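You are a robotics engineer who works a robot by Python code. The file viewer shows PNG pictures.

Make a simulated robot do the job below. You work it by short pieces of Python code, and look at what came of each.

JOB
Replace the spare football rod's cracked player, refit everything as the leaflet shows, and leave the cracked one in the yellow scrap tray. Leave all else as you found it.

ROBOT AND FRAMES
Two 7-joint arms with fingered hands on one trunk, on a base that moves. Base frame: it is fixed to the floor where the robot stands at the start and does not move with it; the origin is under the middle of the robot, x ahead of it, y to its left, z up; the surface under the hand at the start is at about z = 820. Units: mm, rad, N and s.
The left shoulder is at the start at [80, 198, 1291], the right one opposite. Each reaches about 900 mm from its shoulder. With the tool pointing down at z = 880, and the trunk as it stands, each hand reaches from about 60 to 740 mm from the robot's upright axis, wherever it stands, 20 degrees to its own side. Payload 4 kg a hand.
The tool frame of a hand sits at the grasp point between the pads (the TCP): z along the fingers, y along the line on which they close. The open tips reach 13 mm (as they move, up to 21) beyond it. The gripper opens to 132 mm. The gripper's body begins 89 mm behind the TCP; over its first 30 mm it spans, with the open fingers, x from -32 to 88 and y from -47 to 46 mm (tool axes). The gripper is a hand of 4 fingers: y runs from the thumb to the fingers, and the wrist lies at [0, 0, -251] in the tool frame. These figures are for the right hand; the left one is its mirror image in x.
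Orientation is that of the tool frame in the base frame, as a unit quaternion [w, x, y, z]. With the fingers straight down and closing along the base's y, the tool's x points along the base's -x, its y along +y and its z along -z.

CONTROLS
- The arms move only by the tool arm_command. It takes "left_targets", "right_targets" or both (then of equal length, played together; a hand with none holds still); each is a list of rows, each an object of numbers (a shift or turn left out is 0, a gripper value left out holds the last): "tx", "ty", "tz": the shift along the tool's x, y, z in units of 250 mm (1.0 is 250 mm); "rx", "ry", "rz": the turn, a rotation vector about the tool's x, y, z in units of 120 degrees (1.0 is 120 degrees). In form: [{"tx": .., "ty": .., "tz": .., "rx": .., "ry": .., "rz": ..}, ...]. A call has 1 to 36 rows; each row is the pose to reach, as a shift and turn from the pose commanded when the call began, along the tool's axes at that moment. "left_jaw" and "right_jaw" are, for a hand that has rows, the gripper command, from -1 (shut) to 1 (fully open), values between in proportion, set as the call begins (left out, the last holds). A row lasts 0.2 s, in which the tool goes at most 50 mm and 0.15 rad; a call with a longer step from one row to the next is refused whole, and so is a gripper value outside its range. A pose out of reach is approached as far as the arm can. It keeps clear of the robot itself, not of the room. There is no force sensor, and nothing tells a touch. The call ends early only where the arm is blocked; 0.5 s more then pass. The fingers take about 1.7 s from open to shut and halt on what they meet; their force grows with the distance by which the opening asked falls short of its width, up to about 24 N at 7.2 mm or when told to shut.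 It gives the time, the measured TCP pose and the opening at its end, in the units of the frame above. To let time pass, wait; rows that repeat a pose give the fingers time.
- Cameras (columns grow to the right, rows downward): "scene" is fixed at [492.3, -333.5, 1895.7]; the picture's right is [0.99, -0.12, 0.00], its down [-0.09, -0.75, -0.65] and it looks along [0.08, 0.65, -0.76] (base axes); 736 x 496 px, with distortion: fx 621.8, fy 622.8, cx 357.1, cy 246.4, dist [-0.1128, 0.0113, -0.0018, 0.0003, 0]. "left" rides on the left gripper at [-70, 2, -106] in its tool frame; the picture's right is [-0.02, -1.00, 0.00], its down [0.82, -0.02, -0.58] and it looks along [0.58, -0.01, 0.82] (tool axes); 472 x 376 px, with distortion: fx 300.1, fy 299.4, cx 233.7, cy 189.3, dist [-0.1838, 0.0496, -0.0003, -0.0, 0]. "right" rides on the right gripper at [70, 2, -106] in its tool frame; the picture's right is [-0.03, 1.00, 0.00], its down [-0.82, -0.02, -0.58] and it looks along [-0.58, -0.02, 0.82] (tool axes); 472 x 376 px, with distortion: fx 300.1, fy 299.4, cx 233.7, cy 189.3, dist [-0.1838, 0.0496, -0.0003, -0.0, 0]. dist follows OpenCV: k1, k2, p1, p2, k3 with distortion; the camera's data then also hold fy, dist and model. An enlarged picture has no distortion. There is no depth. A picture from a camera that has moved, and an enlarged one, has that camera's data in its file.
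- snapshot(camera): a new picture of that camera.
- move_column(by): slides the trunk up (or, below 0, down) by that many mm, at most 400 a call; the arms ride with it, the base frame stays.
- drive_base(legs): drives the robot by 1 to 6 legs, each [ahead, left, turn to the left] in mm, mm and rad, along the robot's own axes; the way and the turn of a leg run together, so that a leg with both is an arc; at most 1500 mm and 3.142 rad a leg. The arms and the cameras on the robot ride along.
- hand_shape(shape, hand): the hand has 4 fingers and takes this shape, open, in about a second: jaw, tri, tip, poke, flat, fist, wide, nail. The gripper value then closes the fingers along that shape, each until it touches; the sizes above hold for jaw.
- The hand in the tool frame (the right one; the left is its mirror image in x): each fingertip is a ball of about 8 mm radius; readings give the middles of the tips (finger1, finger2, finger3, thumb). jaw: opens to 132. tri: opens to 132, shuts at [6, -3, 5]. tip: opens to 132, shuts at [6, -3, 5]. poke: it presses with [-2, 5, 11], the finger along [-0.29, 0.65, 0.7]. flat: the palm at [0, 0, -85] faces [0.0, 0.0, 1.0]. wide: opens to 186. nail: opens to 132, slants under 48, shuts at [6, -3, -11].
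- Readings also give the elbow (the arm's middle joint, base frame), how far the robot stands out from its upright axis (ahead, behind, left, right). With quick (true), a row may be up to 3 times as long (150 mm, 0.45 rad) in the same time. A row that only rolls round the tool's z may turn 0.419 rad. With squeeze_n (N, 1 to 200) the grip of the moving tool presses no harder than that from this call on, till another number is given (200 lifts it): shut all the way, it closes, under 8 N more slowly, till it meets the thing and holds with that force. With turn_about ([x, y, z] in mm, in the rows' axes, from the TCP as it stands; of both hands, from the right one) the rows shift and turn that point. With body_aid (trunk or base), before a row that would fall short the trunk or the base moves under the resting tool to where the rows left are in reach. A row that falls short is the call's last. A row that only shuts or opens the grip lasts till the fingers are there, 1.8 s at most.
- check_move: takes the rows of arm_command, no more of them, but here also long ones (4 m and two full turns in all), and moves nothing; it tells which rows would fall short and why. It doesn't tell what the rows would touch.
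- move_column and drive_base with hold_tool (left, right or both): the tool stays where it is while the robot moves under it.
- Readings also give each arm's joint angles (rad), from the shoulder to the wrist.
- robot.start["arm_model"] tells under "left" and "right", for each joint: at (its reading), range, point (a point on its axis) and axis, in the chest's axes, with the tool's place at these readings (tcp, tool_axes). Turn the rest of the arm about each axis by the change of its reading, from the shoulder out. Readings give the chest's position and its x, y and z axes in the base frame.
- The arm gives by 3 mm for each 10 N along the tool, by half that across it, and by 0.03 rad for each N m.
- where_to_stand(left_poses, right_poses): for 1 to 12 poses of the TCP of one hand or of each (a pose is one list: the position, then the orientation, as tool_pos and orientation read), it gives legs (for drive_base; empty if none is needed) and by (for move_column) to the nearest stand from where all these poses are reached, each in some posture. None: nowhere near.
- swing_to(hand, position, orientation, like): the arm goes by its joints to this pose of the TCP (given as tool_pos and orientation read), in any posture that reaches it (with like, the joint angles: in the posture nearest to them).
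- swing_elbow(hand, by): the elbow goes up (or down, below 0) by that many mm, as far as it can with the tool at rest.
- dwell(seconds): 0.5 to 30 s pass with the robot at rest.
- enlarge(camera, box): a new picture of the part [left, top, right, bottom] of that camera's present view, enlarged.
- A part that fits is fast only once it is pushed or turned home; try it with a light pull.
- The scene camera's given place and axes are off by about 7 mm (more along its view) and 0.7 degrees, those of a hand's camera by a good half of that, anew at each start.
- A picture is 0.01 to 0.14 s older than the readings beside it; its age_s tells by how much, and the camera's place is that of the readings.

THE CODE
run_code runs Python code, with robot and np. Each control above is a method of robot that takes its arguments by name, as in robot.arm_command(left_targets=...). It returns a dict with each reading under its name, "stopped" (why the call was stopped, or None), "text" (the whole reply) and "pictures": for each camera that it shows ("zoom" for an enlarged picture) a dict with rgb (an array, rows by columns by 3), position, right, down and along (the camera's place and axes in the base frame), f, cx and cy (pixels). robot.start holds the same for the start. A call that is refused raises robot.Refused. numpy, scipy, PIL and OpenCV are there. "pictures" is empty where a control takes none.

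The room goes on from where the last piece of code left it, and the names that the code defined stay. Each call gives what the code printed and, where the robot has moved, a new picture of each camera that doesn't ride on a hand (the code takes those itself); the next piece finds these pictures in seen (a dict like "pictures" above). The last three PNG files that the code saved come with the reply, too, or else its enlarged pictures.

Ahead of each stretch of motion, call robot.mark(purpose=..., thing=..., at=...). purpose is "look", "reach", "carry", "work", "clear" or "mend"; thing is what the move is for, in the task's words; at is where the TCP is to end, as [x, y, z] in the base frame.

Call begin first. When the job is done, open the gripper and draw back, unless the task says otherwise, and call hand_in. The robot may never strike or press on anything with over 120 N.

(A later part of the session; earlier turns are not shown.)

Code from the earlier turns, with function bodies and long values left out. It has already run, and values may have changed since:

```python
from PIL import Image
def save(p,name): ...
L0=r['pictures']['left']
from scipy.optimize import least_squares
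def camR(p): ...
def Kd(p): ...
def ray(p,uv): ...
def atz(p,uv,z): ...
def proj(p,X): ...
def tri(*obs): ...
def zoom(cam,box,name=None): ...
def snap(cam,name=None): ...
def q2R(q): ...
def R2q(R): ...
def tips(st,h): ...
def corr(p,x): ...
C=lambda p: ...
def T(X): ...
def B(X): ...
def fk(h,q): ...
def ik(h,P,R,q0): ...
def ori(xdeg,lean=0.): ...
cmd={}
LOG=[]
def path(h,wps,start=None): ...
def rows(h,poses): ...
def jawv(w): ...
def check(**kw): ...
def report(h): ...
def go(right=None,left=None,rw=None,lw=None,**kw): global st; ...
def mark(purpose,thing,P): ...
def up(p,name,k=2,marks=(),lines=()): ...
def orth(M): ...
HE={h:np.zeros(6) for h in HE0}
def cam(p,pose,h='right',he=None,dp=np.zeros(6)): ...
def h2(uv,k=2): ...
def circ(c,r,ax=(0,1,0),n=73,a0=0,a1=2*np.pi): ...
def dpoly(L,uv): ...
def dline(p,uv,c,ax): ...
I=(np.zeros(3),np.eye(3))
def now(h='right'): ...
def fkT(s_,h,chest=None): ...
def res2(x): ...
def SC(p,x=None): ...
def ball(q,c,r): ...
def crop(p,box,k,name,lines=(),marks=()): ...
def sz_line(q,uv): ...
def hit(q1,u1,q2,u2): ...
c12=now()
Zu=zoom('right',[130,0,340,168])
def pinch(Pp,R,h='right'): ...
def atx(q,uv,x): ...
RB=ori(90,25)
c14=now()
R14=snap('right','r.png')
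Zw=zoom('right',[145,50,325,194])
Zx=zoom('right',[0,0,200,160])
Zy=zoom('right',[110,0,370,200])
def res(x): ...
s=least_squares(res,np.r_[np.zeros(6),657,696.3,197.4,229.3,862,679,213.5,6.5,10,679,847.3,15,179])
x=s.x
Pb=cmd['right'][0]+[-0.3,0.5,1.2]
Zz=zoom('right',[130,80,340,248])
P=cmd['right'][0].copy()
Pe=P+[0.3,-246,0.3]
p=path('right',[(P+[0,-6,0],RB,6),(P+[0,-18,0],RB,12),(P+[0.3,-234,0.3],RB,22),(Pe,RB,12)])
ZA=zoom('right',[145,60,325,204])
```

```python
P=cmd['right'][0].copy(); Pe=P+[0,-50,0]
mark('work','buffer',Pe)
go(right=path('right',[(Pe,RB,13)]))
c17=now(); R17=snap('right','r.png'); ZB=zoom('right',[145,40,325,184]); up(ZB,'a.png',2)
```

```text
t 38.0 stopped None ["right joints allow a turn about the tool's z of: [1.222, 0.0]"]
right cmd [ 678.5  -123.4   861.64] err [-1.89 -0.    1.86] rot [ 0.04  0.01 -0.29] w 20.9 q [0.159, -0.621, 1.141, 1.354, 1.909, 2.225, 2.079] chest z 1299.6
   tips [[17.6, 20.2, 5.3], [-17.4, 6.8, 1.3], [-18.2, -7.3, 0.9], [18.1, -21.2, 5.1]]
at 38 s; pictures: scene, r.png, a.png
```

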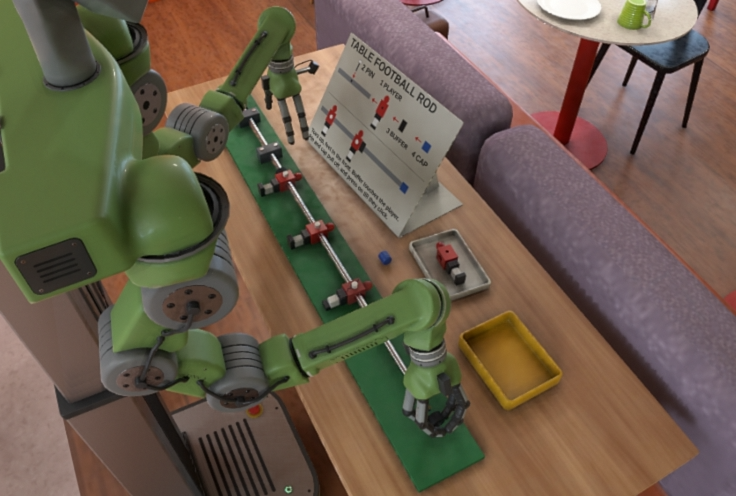

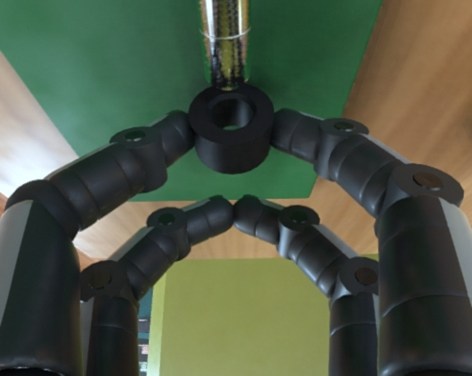

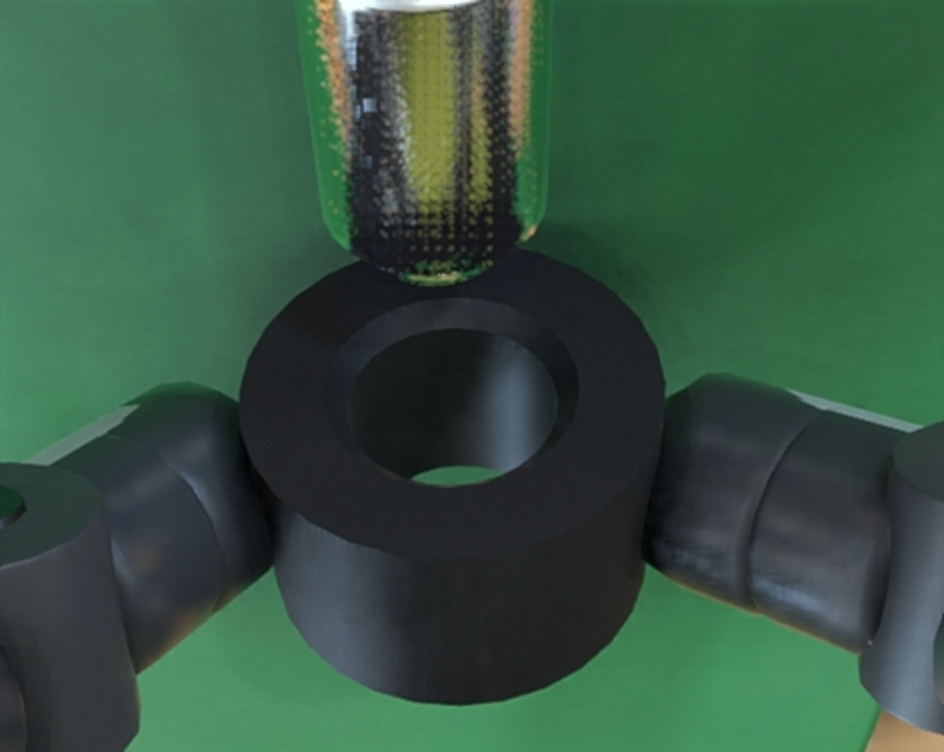

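```python
zb=cmd['right'][0][2]
Pd=np.array([772,136,zb-14.5])
mark('carry','buffer',Pd)
p=path('right',[((690,-122,zb+28),RB,30),((735,-50,zb+40),RB,45),((772,110,zb+40),RB,45),((772,136,zb+15),RB,36),((772,136,zb-8),RB,12),(Pd,RB,3.5)]); check(right=p)
go(right=p)
c18=now(); R18=snap('right','r.png'); ZC=zoom('right',[145,40,325,184]); up(ZC,'a.png',2)
```

```text
every row is in reach
right fingertips at the last pose, as now bent (base frame): [[689.0, 416.0, 836.0], [688.0, 382.0, 855.0], [675.0, 377.0, 855.0], [652.0, 402.0, 836.0]]
t 41.3 stopped None ["right joints allow a turn about the tool's z of: [0.873, -5.934]"]
right cmd [772.   136.   847.14] err [-0.15  1.24  1.46] rot [-0.05 -0.05 -0.27] w 20.9 q [-0.473, 0.024, 0.822, 0.941, 1.682, 2.571, 2.45] chest z 1300.2
   tips [[17.6, 20.2, 5.3], [-17.4, 6.8, 1.3], [-18.2, -7.3, 0.9], [18.1, -21.2, 5.1]]
at 41 s; pictures: scene, r.png, a.png
```

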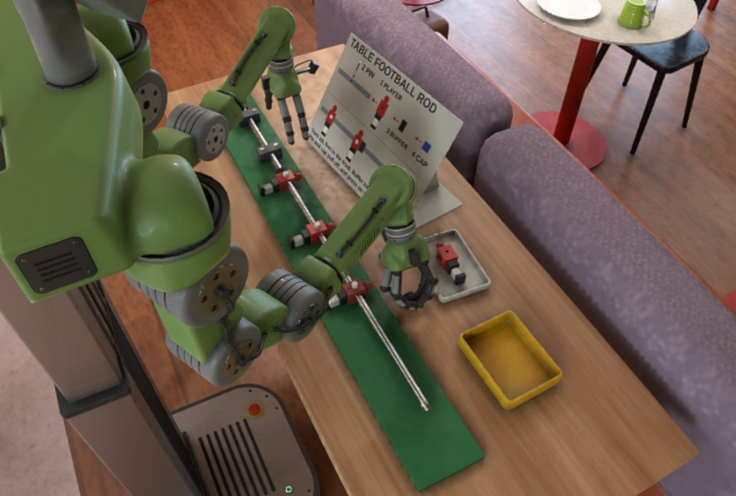

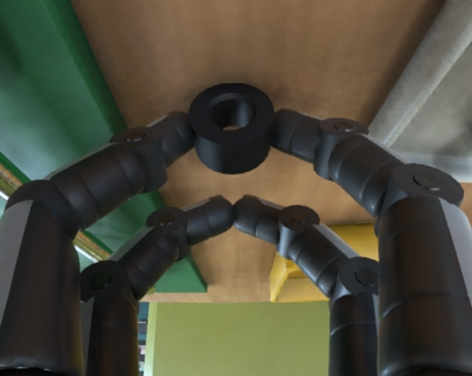

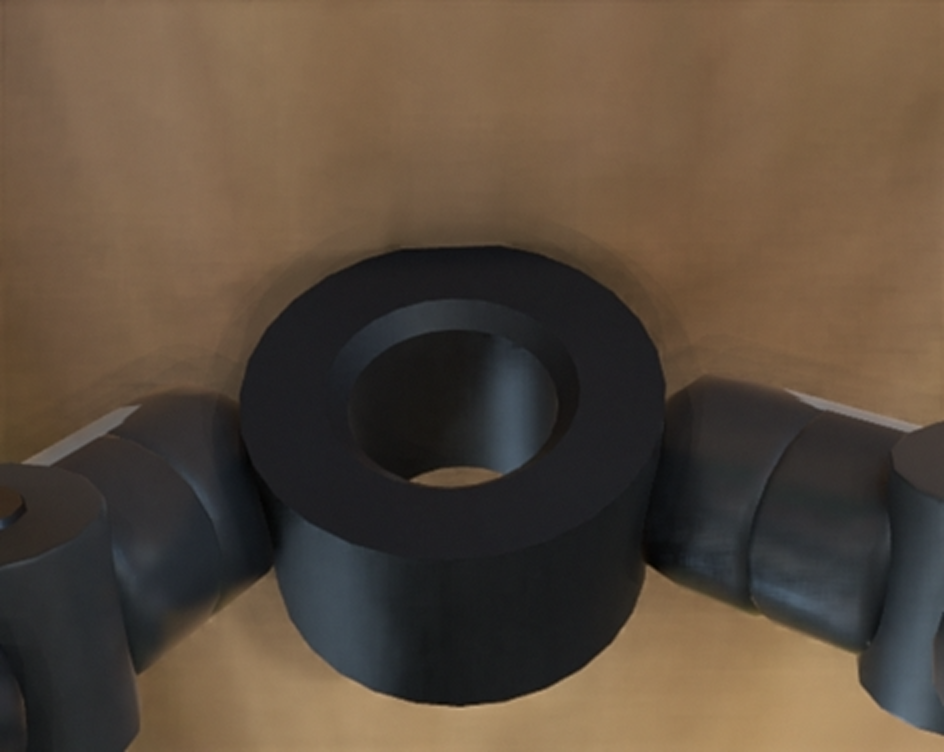

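```python
Pd=cmd['right'][0]+[0,0,0.4]
mark('clear','buffer',Pd)
go(right=[(Pd,RB)]*3,rw=40)
c19=now(); R19=snap('right','r.png'); ZD=zoom('right',[145,40,325,184]); up(ZD,'a.png',2)
```

```text
t 43.1 stopped None ["right joints allow a turn about the tool's z of: [0.873, -5.934]"]
right cmd [772.   136.   847.54] err [0.11 1.36 0.76] rot [-0.05 -0.05 -0.27] w 38.7 q [-0.473, 0.019, 0.826, 0.944, 1.681, 2.574, 2.447] chest z 1300.2
   tips [[17.8, 28.1, 6.9], [-17.8, 28.3, 5.4], [-17.8, -27.8, 4.7], [17.7, -28.3, 6.1]]
at 43 s; pictures: scene, r.png, a.png
```

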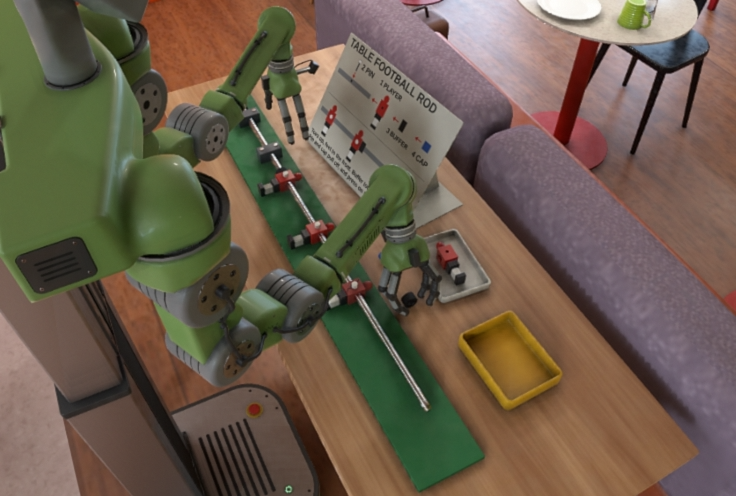

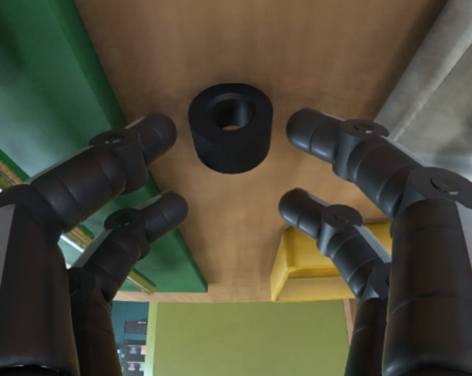

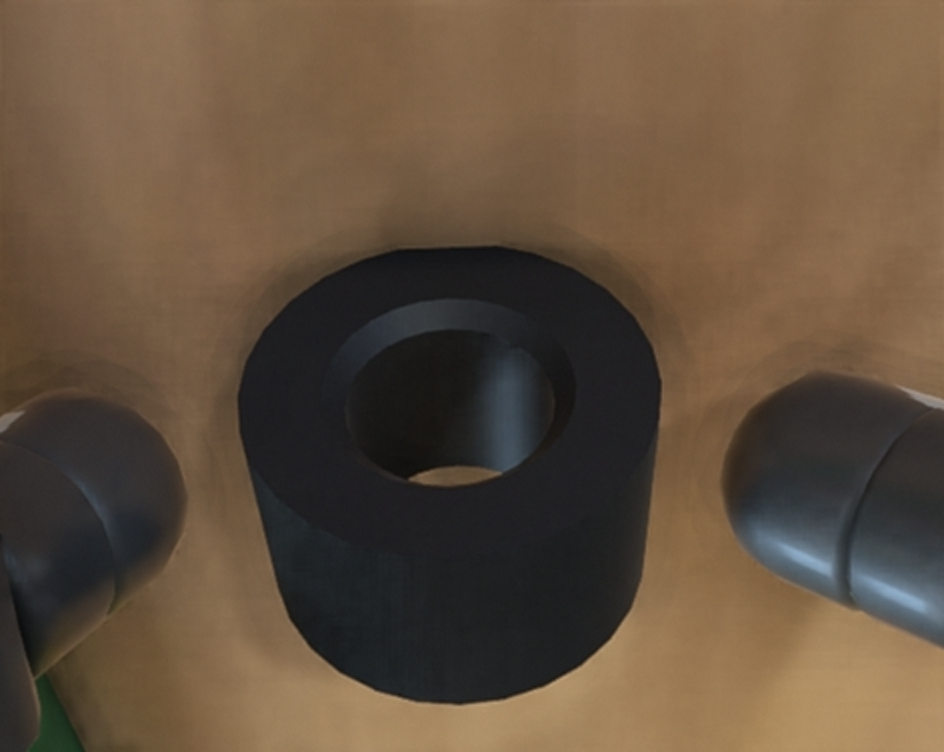

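```python
RP=ori(180,15); RL=ori(90)
pr=path('right',[(cmd['right'][0]+[0,4,45],RB,23),((640,10,910),RP,30,0.14)])
pl=path('left',[((700,470,935),ori(135),40,0.13),((679,231.5,912),RL,32,0.13)])
n=max(len(pr),len(pl)); print(len(pr),len(pl)); pr+=[pr[-1]]*(n-len(pr)); pl=[now('left')]*(n-len(pl))+pl
check(right=pr,left=pl)
```

```text
14 15
every row is in reach
left fingertips at the last pose, as now bent (base frame): [[631.0, 459.0, 909.0], [619.0, 493.0, 909.0], [480.0, 441.0, 909.0], [492.0, 408.0, 909.0]]
right fingertips at the last pose, as now bent (base frame): [[571.0, 252.0, 901.0], [603.0, 264.0, 911.0], [623.0, 211.0, 911.0], [590.0, 200.0, 901.0]]
at 43 s; pictures: scene
```

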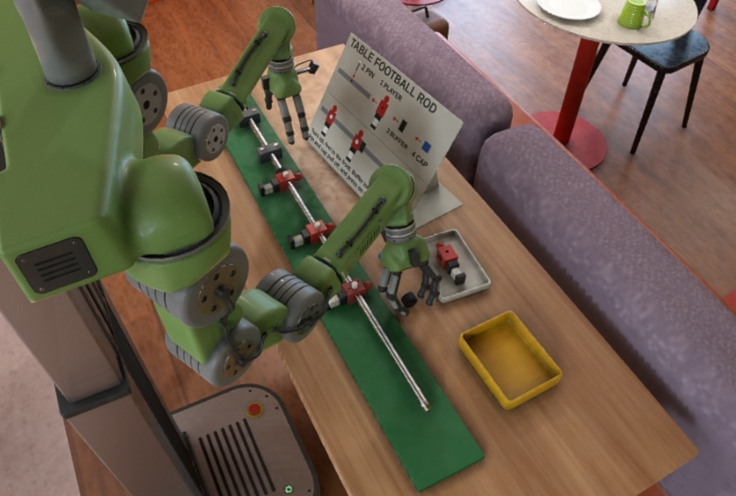

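```python
mark('reach','pin of the cracked player',(679,231.5,912))
st=robot.hand_shape(shape='tip',hand='left')
go(right=pr,left=pl,lw=32)
l1=now('left'); LL1=snap('left','l.png'); stl1=st; ZE=zoom('left',[125,20,345,230]); up(ZE,'a.png',2,marks=proj(cam(ZE,I,'left'),st['left_fingertips']))
c20=now(); R20=snap('right','r.png')
```

```text
t 48.4 stopped None ["left joints allow a turn about the tool's z of: [4.712, -1.396]", "right joints allow a turn about the tool's z of: [2.793, -1.222]"]
right cmd [640.  10. 910.] err [-0.87 -0.98  0.4 ] rot [-0.13 -0.04  0.01] w 38.9 q [0.106, -1.122, 1.323, 1.78, 2.436, 2.129, 0.737] chest z 1296.6
   tips [[17.8, 28.1, 6.9], [-17.8, 28.3, 5.4], [-17.8, -27.8, 4.7], [17.7, -28.3, 6.1]]
left cmd [679.  231.5 912. ] err [-2.72 -3.57  0.8 ] rot [-0.04  0.25  0.06] w 31.8 q [-0.559, -0.511, 1.473, 0.997, 1.042, -2.569, 1.6] chest z 1296.6
   tips [[-17.8, 23.6, 5.3], [18.4, 24.8, 5.5], [18.3, -24.5, 5.9], [-18.2, -24.0, 5.1]]
at 48 s; pictures: scene, l.png, a.png, r.png
```

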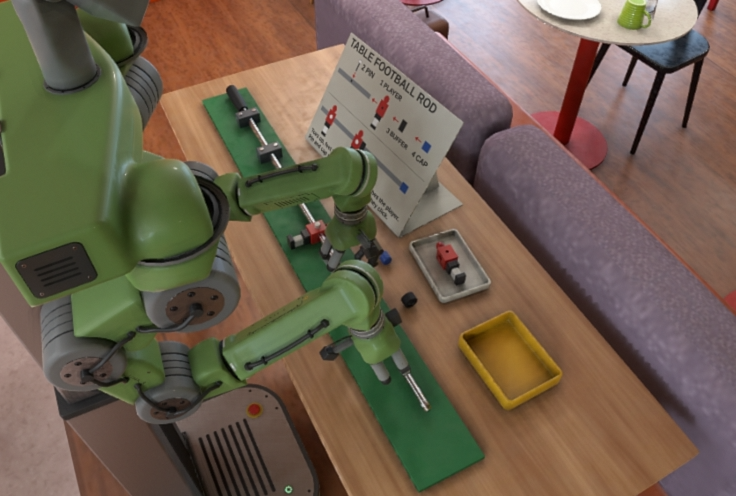

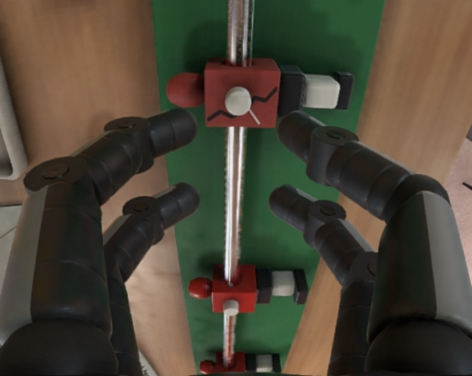

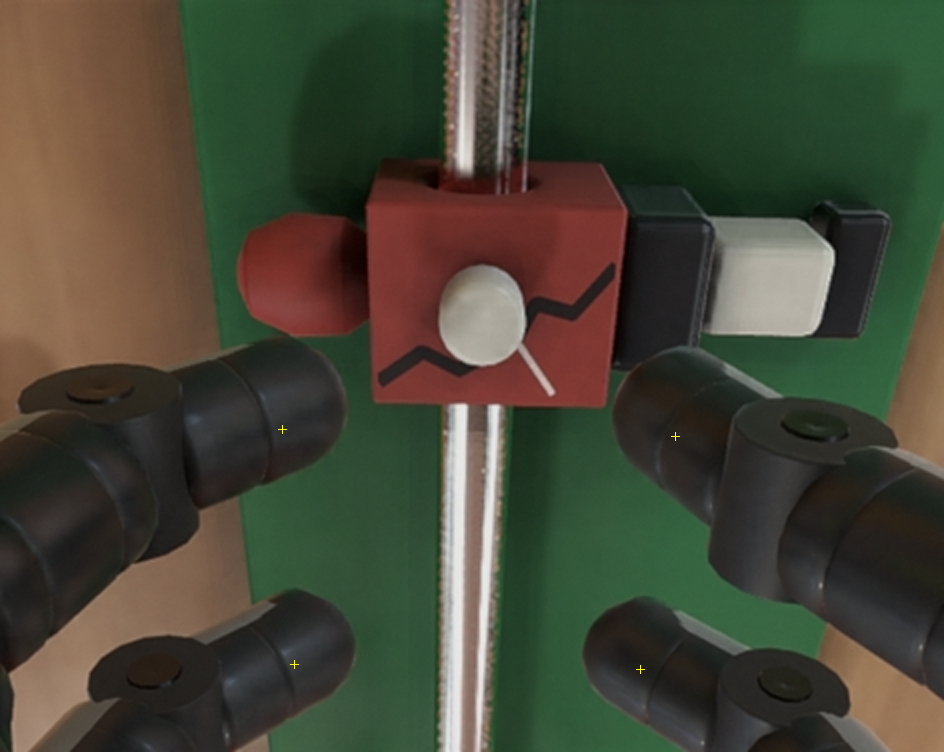

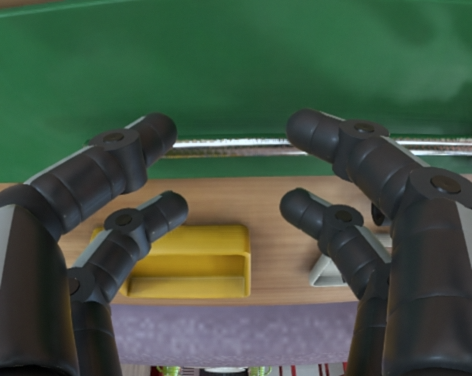

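```python
ZF=zoom('left',[150,90,330,225]); up(ZF,'a.png',2); ZG=zoom('left',[185,45,295,135]); up(ZG,'b.png',2)
def dpt(q,uv,c):
    o,v=ray(q,uv); return np.linalg.norm(np.cross(np.array(c)-o,v))
sil={(-18,24,5.2):[(346,405),(330,360),(335,445),(290,338)],(-18,-24,5.2):[(613,412),(630,372),(622,445),(680,347)],(18,24.4,5.4):[(355,648),(340,610),(342,685),(297,590)],(18,-24.4,5.4):[(583,652),(597,620),(592,682),(640,598)]}
def res(he):
    q=cam(ZE,I,'left',he=he); r=[(dpt(q,h2(u),c)-8)/.3 for c,us in sil.items() for u in us]
    q=cam(L0,I,'left',he=he)
    for uv,tip in zip([(62,125),(82,198),(385,204),(409,135)],[(-18,74.1,5),(18,74.1,5),(18,-74.1,5),(-18,-74.1,5)]): r+=list((proj(q,tip)-uv)/2)
    return np.r_[r,he[:3]/5,he[3:]/.006]
s=least_squares(res,np.zeros(6),x_scale=[1,1,1,.002,.002,.002]); print(s.x[:3],np.degrees(s.x[3:]),s.fun.round(1)); HE['left']=s.x.copy()
q=cam(ZE,l1,'left')
for z in (862,864,866): 
    c=[atz(q,h2(u),z) for u in [(367,207),(626,209),(604,408),(373,403)]]; print(z,c,[round(float(np.linalg.norm(c[i]-c[i-1])),1) for i in range(4)])
```

```text
[ 3.1   0.71 -0.31] [-0.19 -0.21  0.09] [-0.1  0.6 -0.  -0.1 -0.1  0.1 -1.5  0.3  0.4 -0.4  1.1 -0.4  1.7  0.3  0.9 -0.3 -0.5  1.5 -0.3 -0.6  0.1 -0.2  0.3  1.1  0.6  0.1 -0.1 -0.5 -0.6  0.3]
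862 [array([695.79, 200.98, 862.  ]), array([657.18, 200.16, 862.  ]), array([657.05, 231.84, 862.  ]), array([695.69, 232.04, 862.  ])] [31.1, 38.6, 31.7, 38.6]
864 [array([695.61, 200.52, 864.  ]), array([657.5 , 199.71, 864.  ]), array([657.37, 230.98, 864.  ]), array([695.52, 231.19, 864.  ])] [30.7, 38.1, 31.3, 38.2]
866 [array([695.43, 200.06, 866.  ]), array([657.82, 199.26, 866.  ]), array([657.69, 230.12, 866.  ]), array([695.34, 230.33, 866.  ])] [30.3, 37.6, 30.9, 37.7]
at 48 s; pictures: a.png, b.png
```

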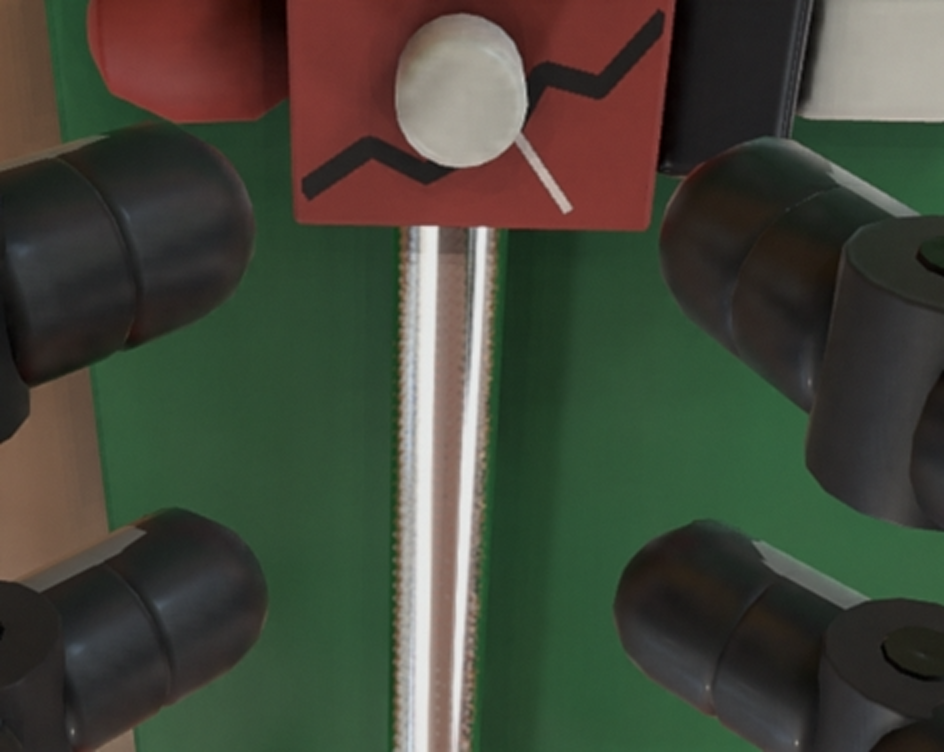

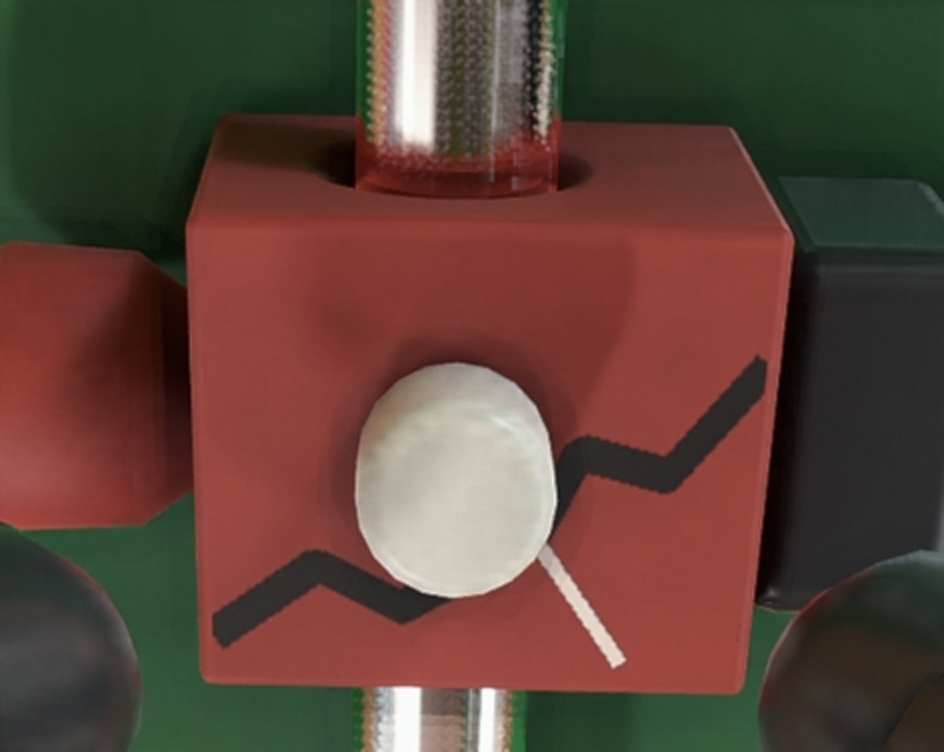

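```python
mark('reach','pin of the cracked player',(679,234,879))
go(left=path('left',[((679,234,885),RL,14),((679,234,879),RL,6)]),lw=26)
l2=now('left'); LL2=snap('left','l.png'); ZH=zoom('left',[165,55,310,170]); stl2=st
q=cam(ZH,l2,'left'); up(ZH,'a.png',2,marks=list(proj(q,[(695.75,200.6,862.5),(657.2,200.4,862.5),(657.1,231.7,862.5),(695.7,231.8,862.5)]))+list(proj(cam(ZH,I,'left'),st['left_fingertips'])),lines=[proj(q,circ((679,216,862.5),6.45,(0,0,1))),proj(q,circ((679,216,872),6.,(0,0,1)))])
up(ZH,'b.png',2)
```

```text
t 49.4 stopped None ["left joints allow a turn about the tool's z of: [4.712, -1.571]"]
left cmd [679. 234. 879.] err [-1.59 -2.44  1.2 ] rot [-0.04  0.25  0.06] w 26.7 q [-0.553, -0.494, 1.351, 1.049, 0.958, -2.459, 1.51] chest z 1296.6
   tips [[-17.4, 20.4, 4.9], [18.1, 20.6, 5.4], [18.4, -21.2, 4.3], [-17.1, -20.9, 4.6]]
at 49 s; pictures: scene, l.png, a.png, b.png
```

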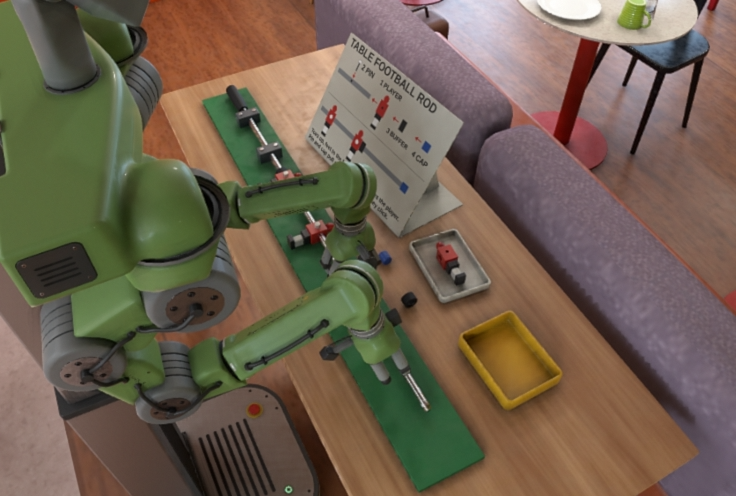

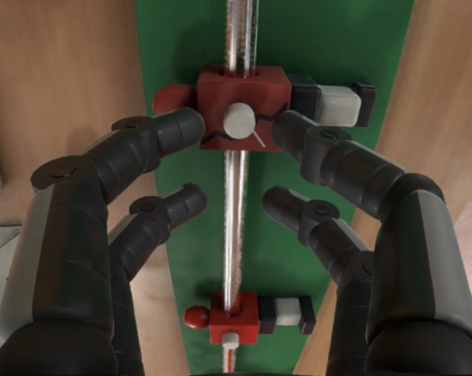

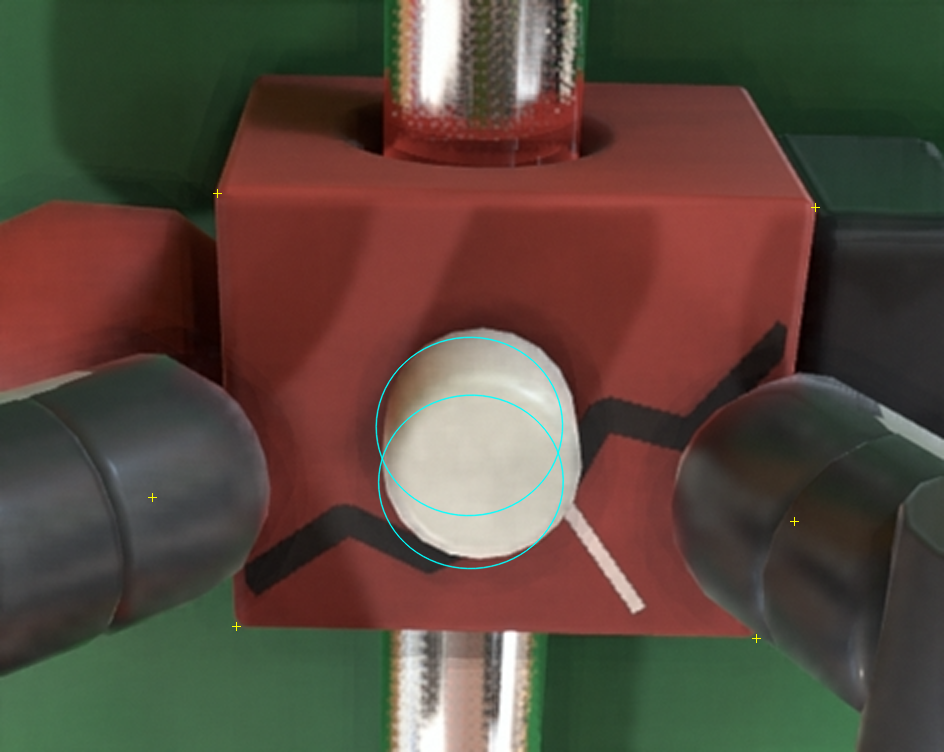

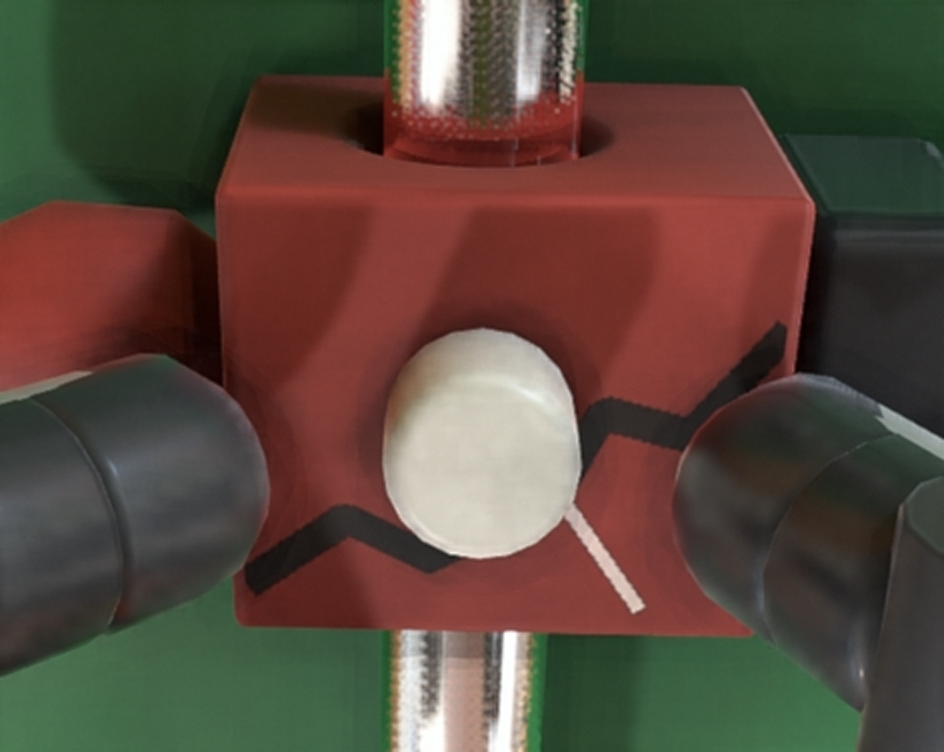

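```python
Pp=np.array([678.2,233.3,874.6])
mark('reach','pin of the cracked player',Pp)
go(left=[(Pp,RL)]*4,lw=2)
l3=now('left'); LL3=snap('left','l.png'); ZI=zoom('left',[165,55,310,170]); up(ZI,'a.png',2)
```

```text
t 50.7 stopped None ["left joints allow a turn about the tool's z of: [4.712, -1.571]"]
left cmd [678.2 233.3 874.6] err [-3.52 -1.05  4.5 ] rot [-0.29  0.22 -0.1 ] w 6.1 q [-0.553, -0.492, 1.344, 1.051, 0.955, -2.45, 1.503] chest z 1296.7
   tips [[-17.3, 19.1, 5.7], [17.9, 6.3, 6.2], [18.6, -7.3, 6.7], [-18.7, -12.4, 4.9]]
at 51 s; pictures: scene, l.png, a.png
```

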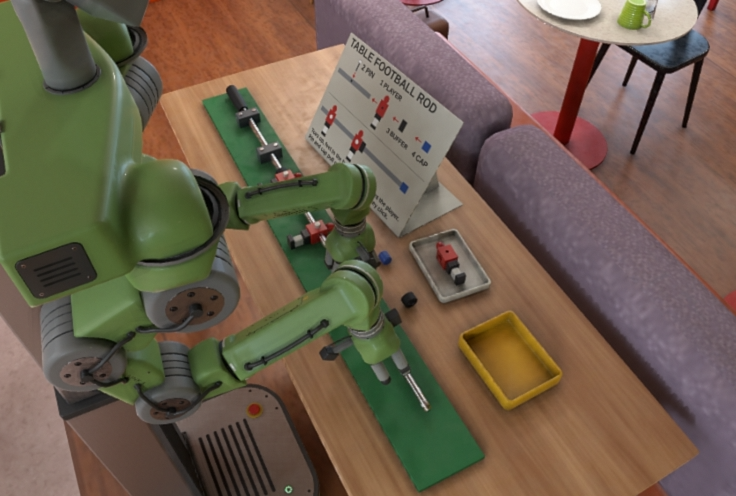

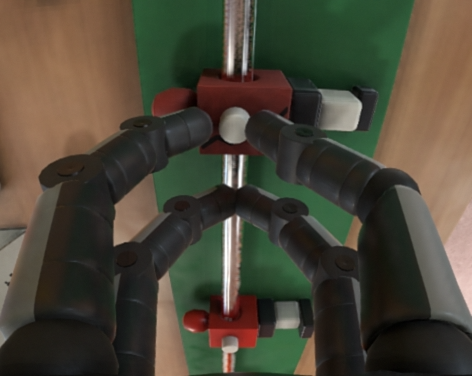

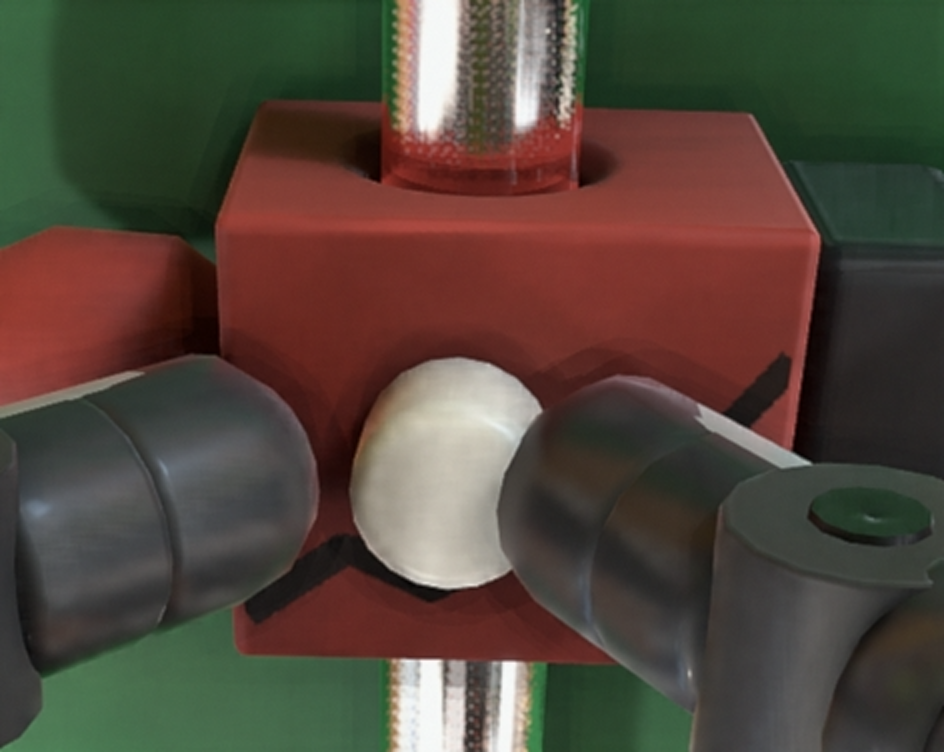

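```python
ZJ=zoom('left',[165,55,310,170]); up(ZJ,'a.png',2)
r=robot.snapshot(camera='left'); print(r['text'][:700])
```

```text
taken
at 51 s; pictures: a.png
```

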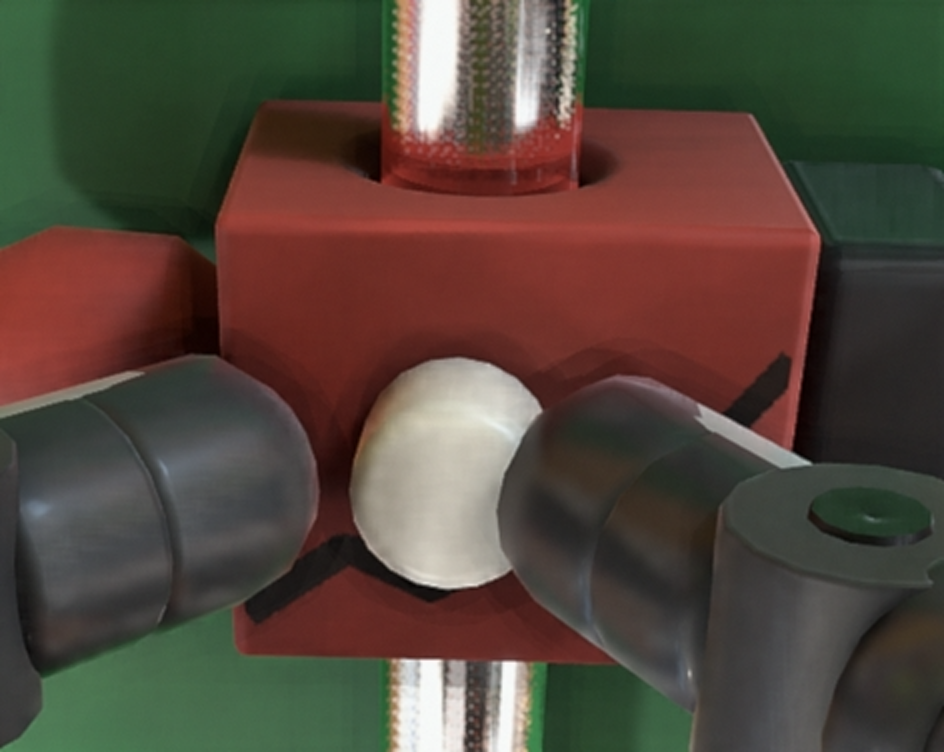

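```python
mark('mend','pin of the cracked player',(678.2,233.3,890))
go(left=path('left',[((678.2,233.3,878),RL,4),((678.2,233.3,878),RL,4),((678.2,233.3,890),RL,6)]),lw=40)
st=robot.hand_shape(shape='nail',hand='left'); print(st['left_fingertips'],st['left_width'])
go(left=[now('left')]*2,lw=22)
l4=now('left'); LL4=snap('left','l.png'); ZK=zoom('left',[150,60,330,250]); up(ZK,'a.png',2,marks=proj(cam(ZK,I,'left'),st['left_fingertips']))
```

```text
t 52.3 stopped None ["left joints allow a turn about the tool's z of: [4.712, -1.571]"]
left cmd [678.2 233.3 890. ] err [-1.62 -1.96 -0.4 ] rot [-0.01  0.41  0.22] w 39.5 q [-0.557, -0.503, 1.396, 1.028, 0.979, -2.489, 1.536] chest z 1294.9
   tips [[-18.4, 30.3, 5.9], [18.3, 26.6, 4.9], [18.7, -27.1, 4.8], [-17.8, -28.2, 5.2]]
[[-17.2, 72.6, 4.7], [18.6, 71.8, 6.1], [18.8, -72.6, 4.6], [-17.6, -72.6, 4.9]] 122.4
t 55.9 stopped None ["left joints allow a turn about the tool's z of: [4.712, -1.571]"]
left cmd [678.2 233.3 890. ] err [-1.56 -2.09 -0.4 ] rot [-0.01  0.41  0.22] w 21.5 q [-0.557, -0.503, 1.396, 1.028, 0.979, -2.489, 1.536] chest z 1294.9
   tips [[-18.6, 18.1, -10.9], [18.2, 18.1, -11.1], [17.9, -18.3, -10.5], [-17.6, -19.7, -10.6]]
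at 56 s; pictures: scene, l.png, a.png
```

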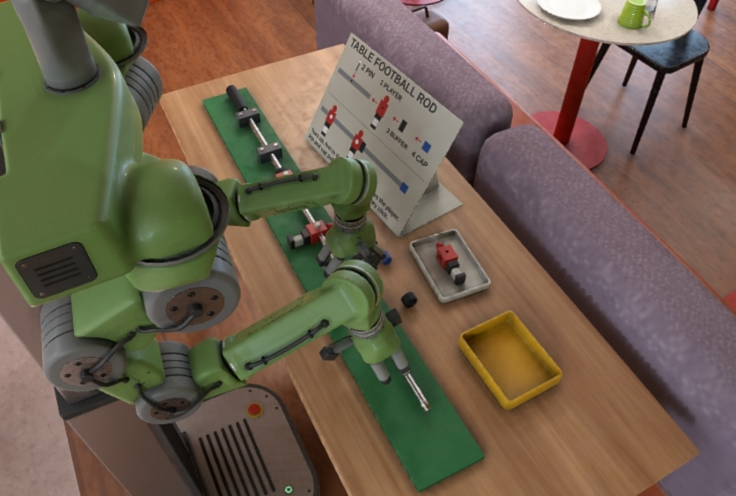

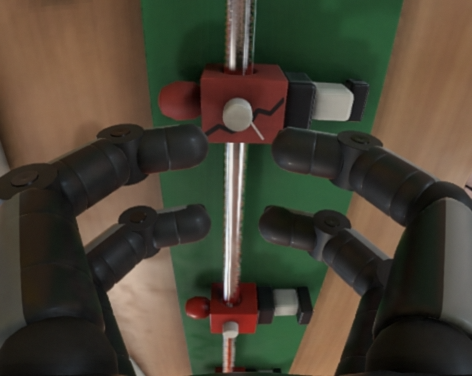

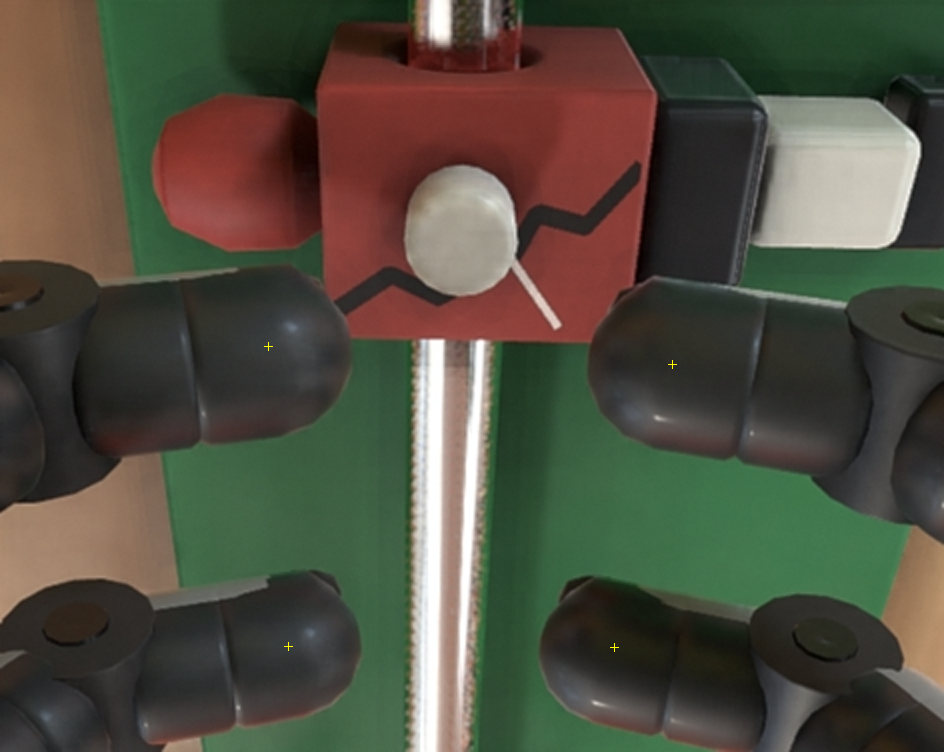

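```python
ZL=zoom('left',[170,185,300,260]); up(ZL,'a.png',2,marks=proj(cam(ZL,I,'left'),st['left_fingertips']),lines=[ball(cam(ZL,I,'left'),c,8) for c in st['left_fingertips'][1:3]])
ZM=zoom('left',[170,190,225,250]); im=up(ZM,None,2); Image.fromarray(np.clip(255*(im/255.)**0.55,0,255).astype(np.uint8)).save('b.png')
ZN=zoom('left',[250,190,305,250]); im=up(ZN,None,2); Image.fromarray(np.clip(255*(im/255.)**0.55,0,255).astype(np.uint8)).save('c.png')
```

```text
at 56 s; pictures: a.png, b.png, c.png
```

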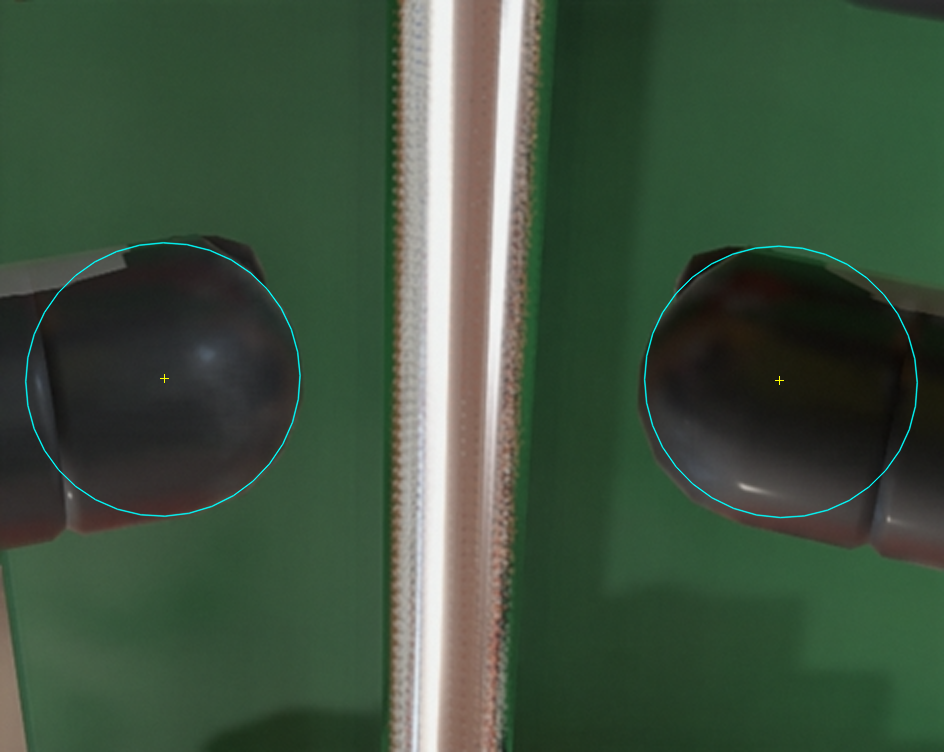

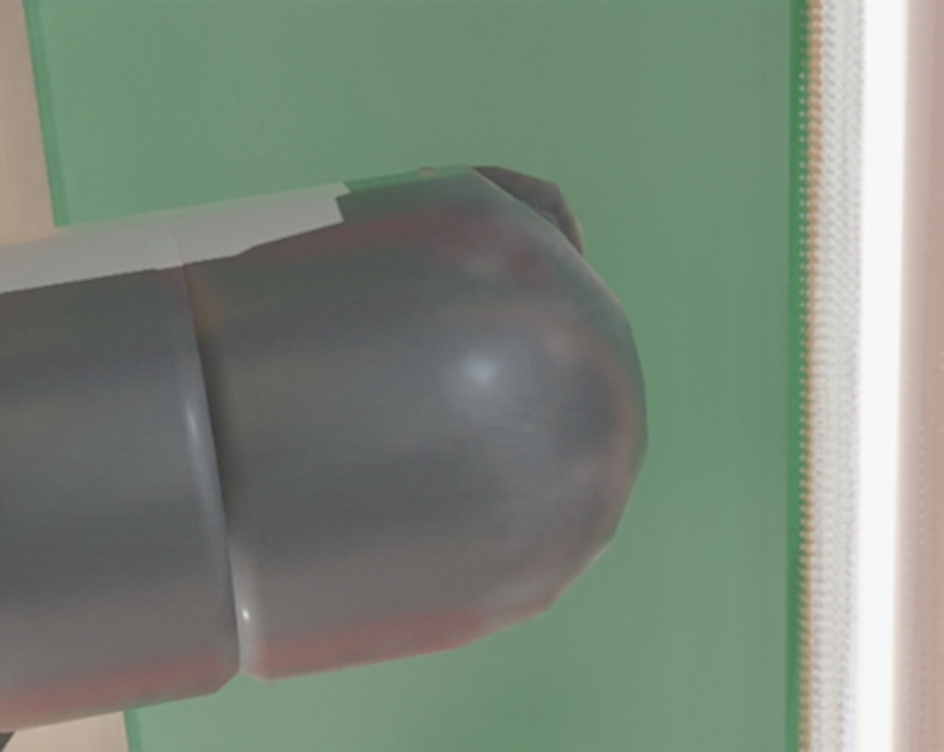

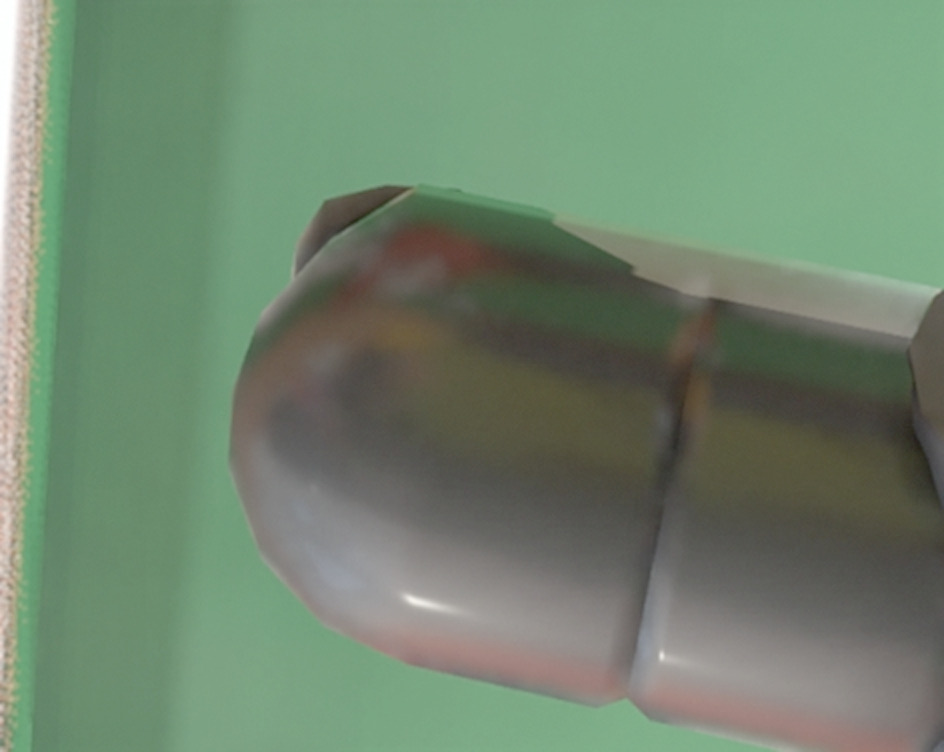

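```python
BW,BT=38.5,31.3
def fitbody(q,us,x0=(676.4,216,862.5)):
    "corners: (+s,-t),(-s,-t),(-s,+t),(+s,+t); None if hidden"
    sg=[(1,-1),(-1,-1),(-1,1),(1,1)]
    f=lambda x:np.concatenate([proj(q,x+[a*BW/2,b*BT/2,0])-h2(u) for (a,b),u in zip(sg,us) if u is not None])
    s=least_squares(f,np.array(x0,float)); return s.x,s.fun.round(1)
print(fitbody(cam(ZG,l1,'left'),[(187,226),(795,238),(744,695),(200,684)]))
print(fitbody(cam(ZH,l2,'left'),[(216,196),(815,205),None,(235,628)]))
print(fitbody(cam(ZI,l3,'left'),[(216,226),(821,236),None,(233,657)]))
xb,e=fitbody(cam(ZK,l4,'left'),[(317,90),(657,95),None,None]); print(xb,e)
q=cam(ZK,l4,'left'); print(atz(q,h2((462,164)),xb[2])+[0,6.5,0],atz(q,h2((461,297)),xb[2]+9)-[0,6.1,0])
for c,s_ in LOG[-5:]:
    p,R=fkT(s_,'left'); print(c['left'][0],(p-c['left'][0]+[283.5,231,s_['chest position'][2]]),T(s_['left_tool_pos'])-c['left'][0],s_['chest position'][2])
```

```text
(array([676.29, 216.01, 863.04]), array([ 1. , -2.6, -0.4,  0.5, -1.5,  2. ,  0.8,  0.3]))
(array([676.5 , 216.1 , 862.85]), array([ 0.2, -2.2, -0.1,  2.1, -0.2,  0.1]))
(array([675.56, 216.63, 860.79]), array([-0.1, -2.1, -0.4,  1.7,  0.6,  0.5]))
[675.43 216.76 863.49] [ 0.  -1.3 -0.   1.3]
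[678.01 215.8  863.49] [677.77 215.94 872.49]
[679.  231.5 912. ] [-2.96 -2.21  3.63] [-2.72 -3.57  0.8 ] 1296.6
[679. 234. 879.] [-3.33 -2.21  3.23] [-1.59 -2.44  1.2 ] 1296.6
[678.2 233.3 874.6] [-2.6  -2.5   5.92] [-3.52 -1.05  4.5 ] 1296.7
[678.2 233.3 890. ] [-2.64 -2.74  1.21] [-1.62 -1.96 -0.4 ] 1294.9
[678.2 233.3 890. ] [-2.64 -2.74  1.21] [-1.56 -2.09 -0.4 ] 1294.9
at 56 s; pictures: none, as the robot has not moved
```

```python
Pp=np.array([678.0,233.7,861.8])
mark('reach','pin of the cracked player',Pp)
go(left=path('left',[(Pp+[0,0,5],RL,12),(Pp,RL,3)]))
l5=now('left'); ZO=zoom('left',[165,60,310,180]); up(ZO,'a.png',2,marks=proj(cam(ZO,I,'left'),st['left_fingertips']))
```

```text
t 57.0 stopped None ["left joints allow a turn about the tool's z of: [4.712, -1.571]"]
left cmd [678.  233.7 861.8] err [-1.71 -1.72  1.2 ] rot [-0.01  0.41  0.22] w 21.2 q [-0.557, -0.485, 1.302, 1.056, 0.911, -2.396, 1.466] chest z 1294.9
   tips [[-17.9, 18.8, -11.0], [18.0, 19.0, -11.4], [18.2, -18.0, -11.1], [-17.6, -19.7, -10.6]]
at 57 s; pictures: scene, a.png
```

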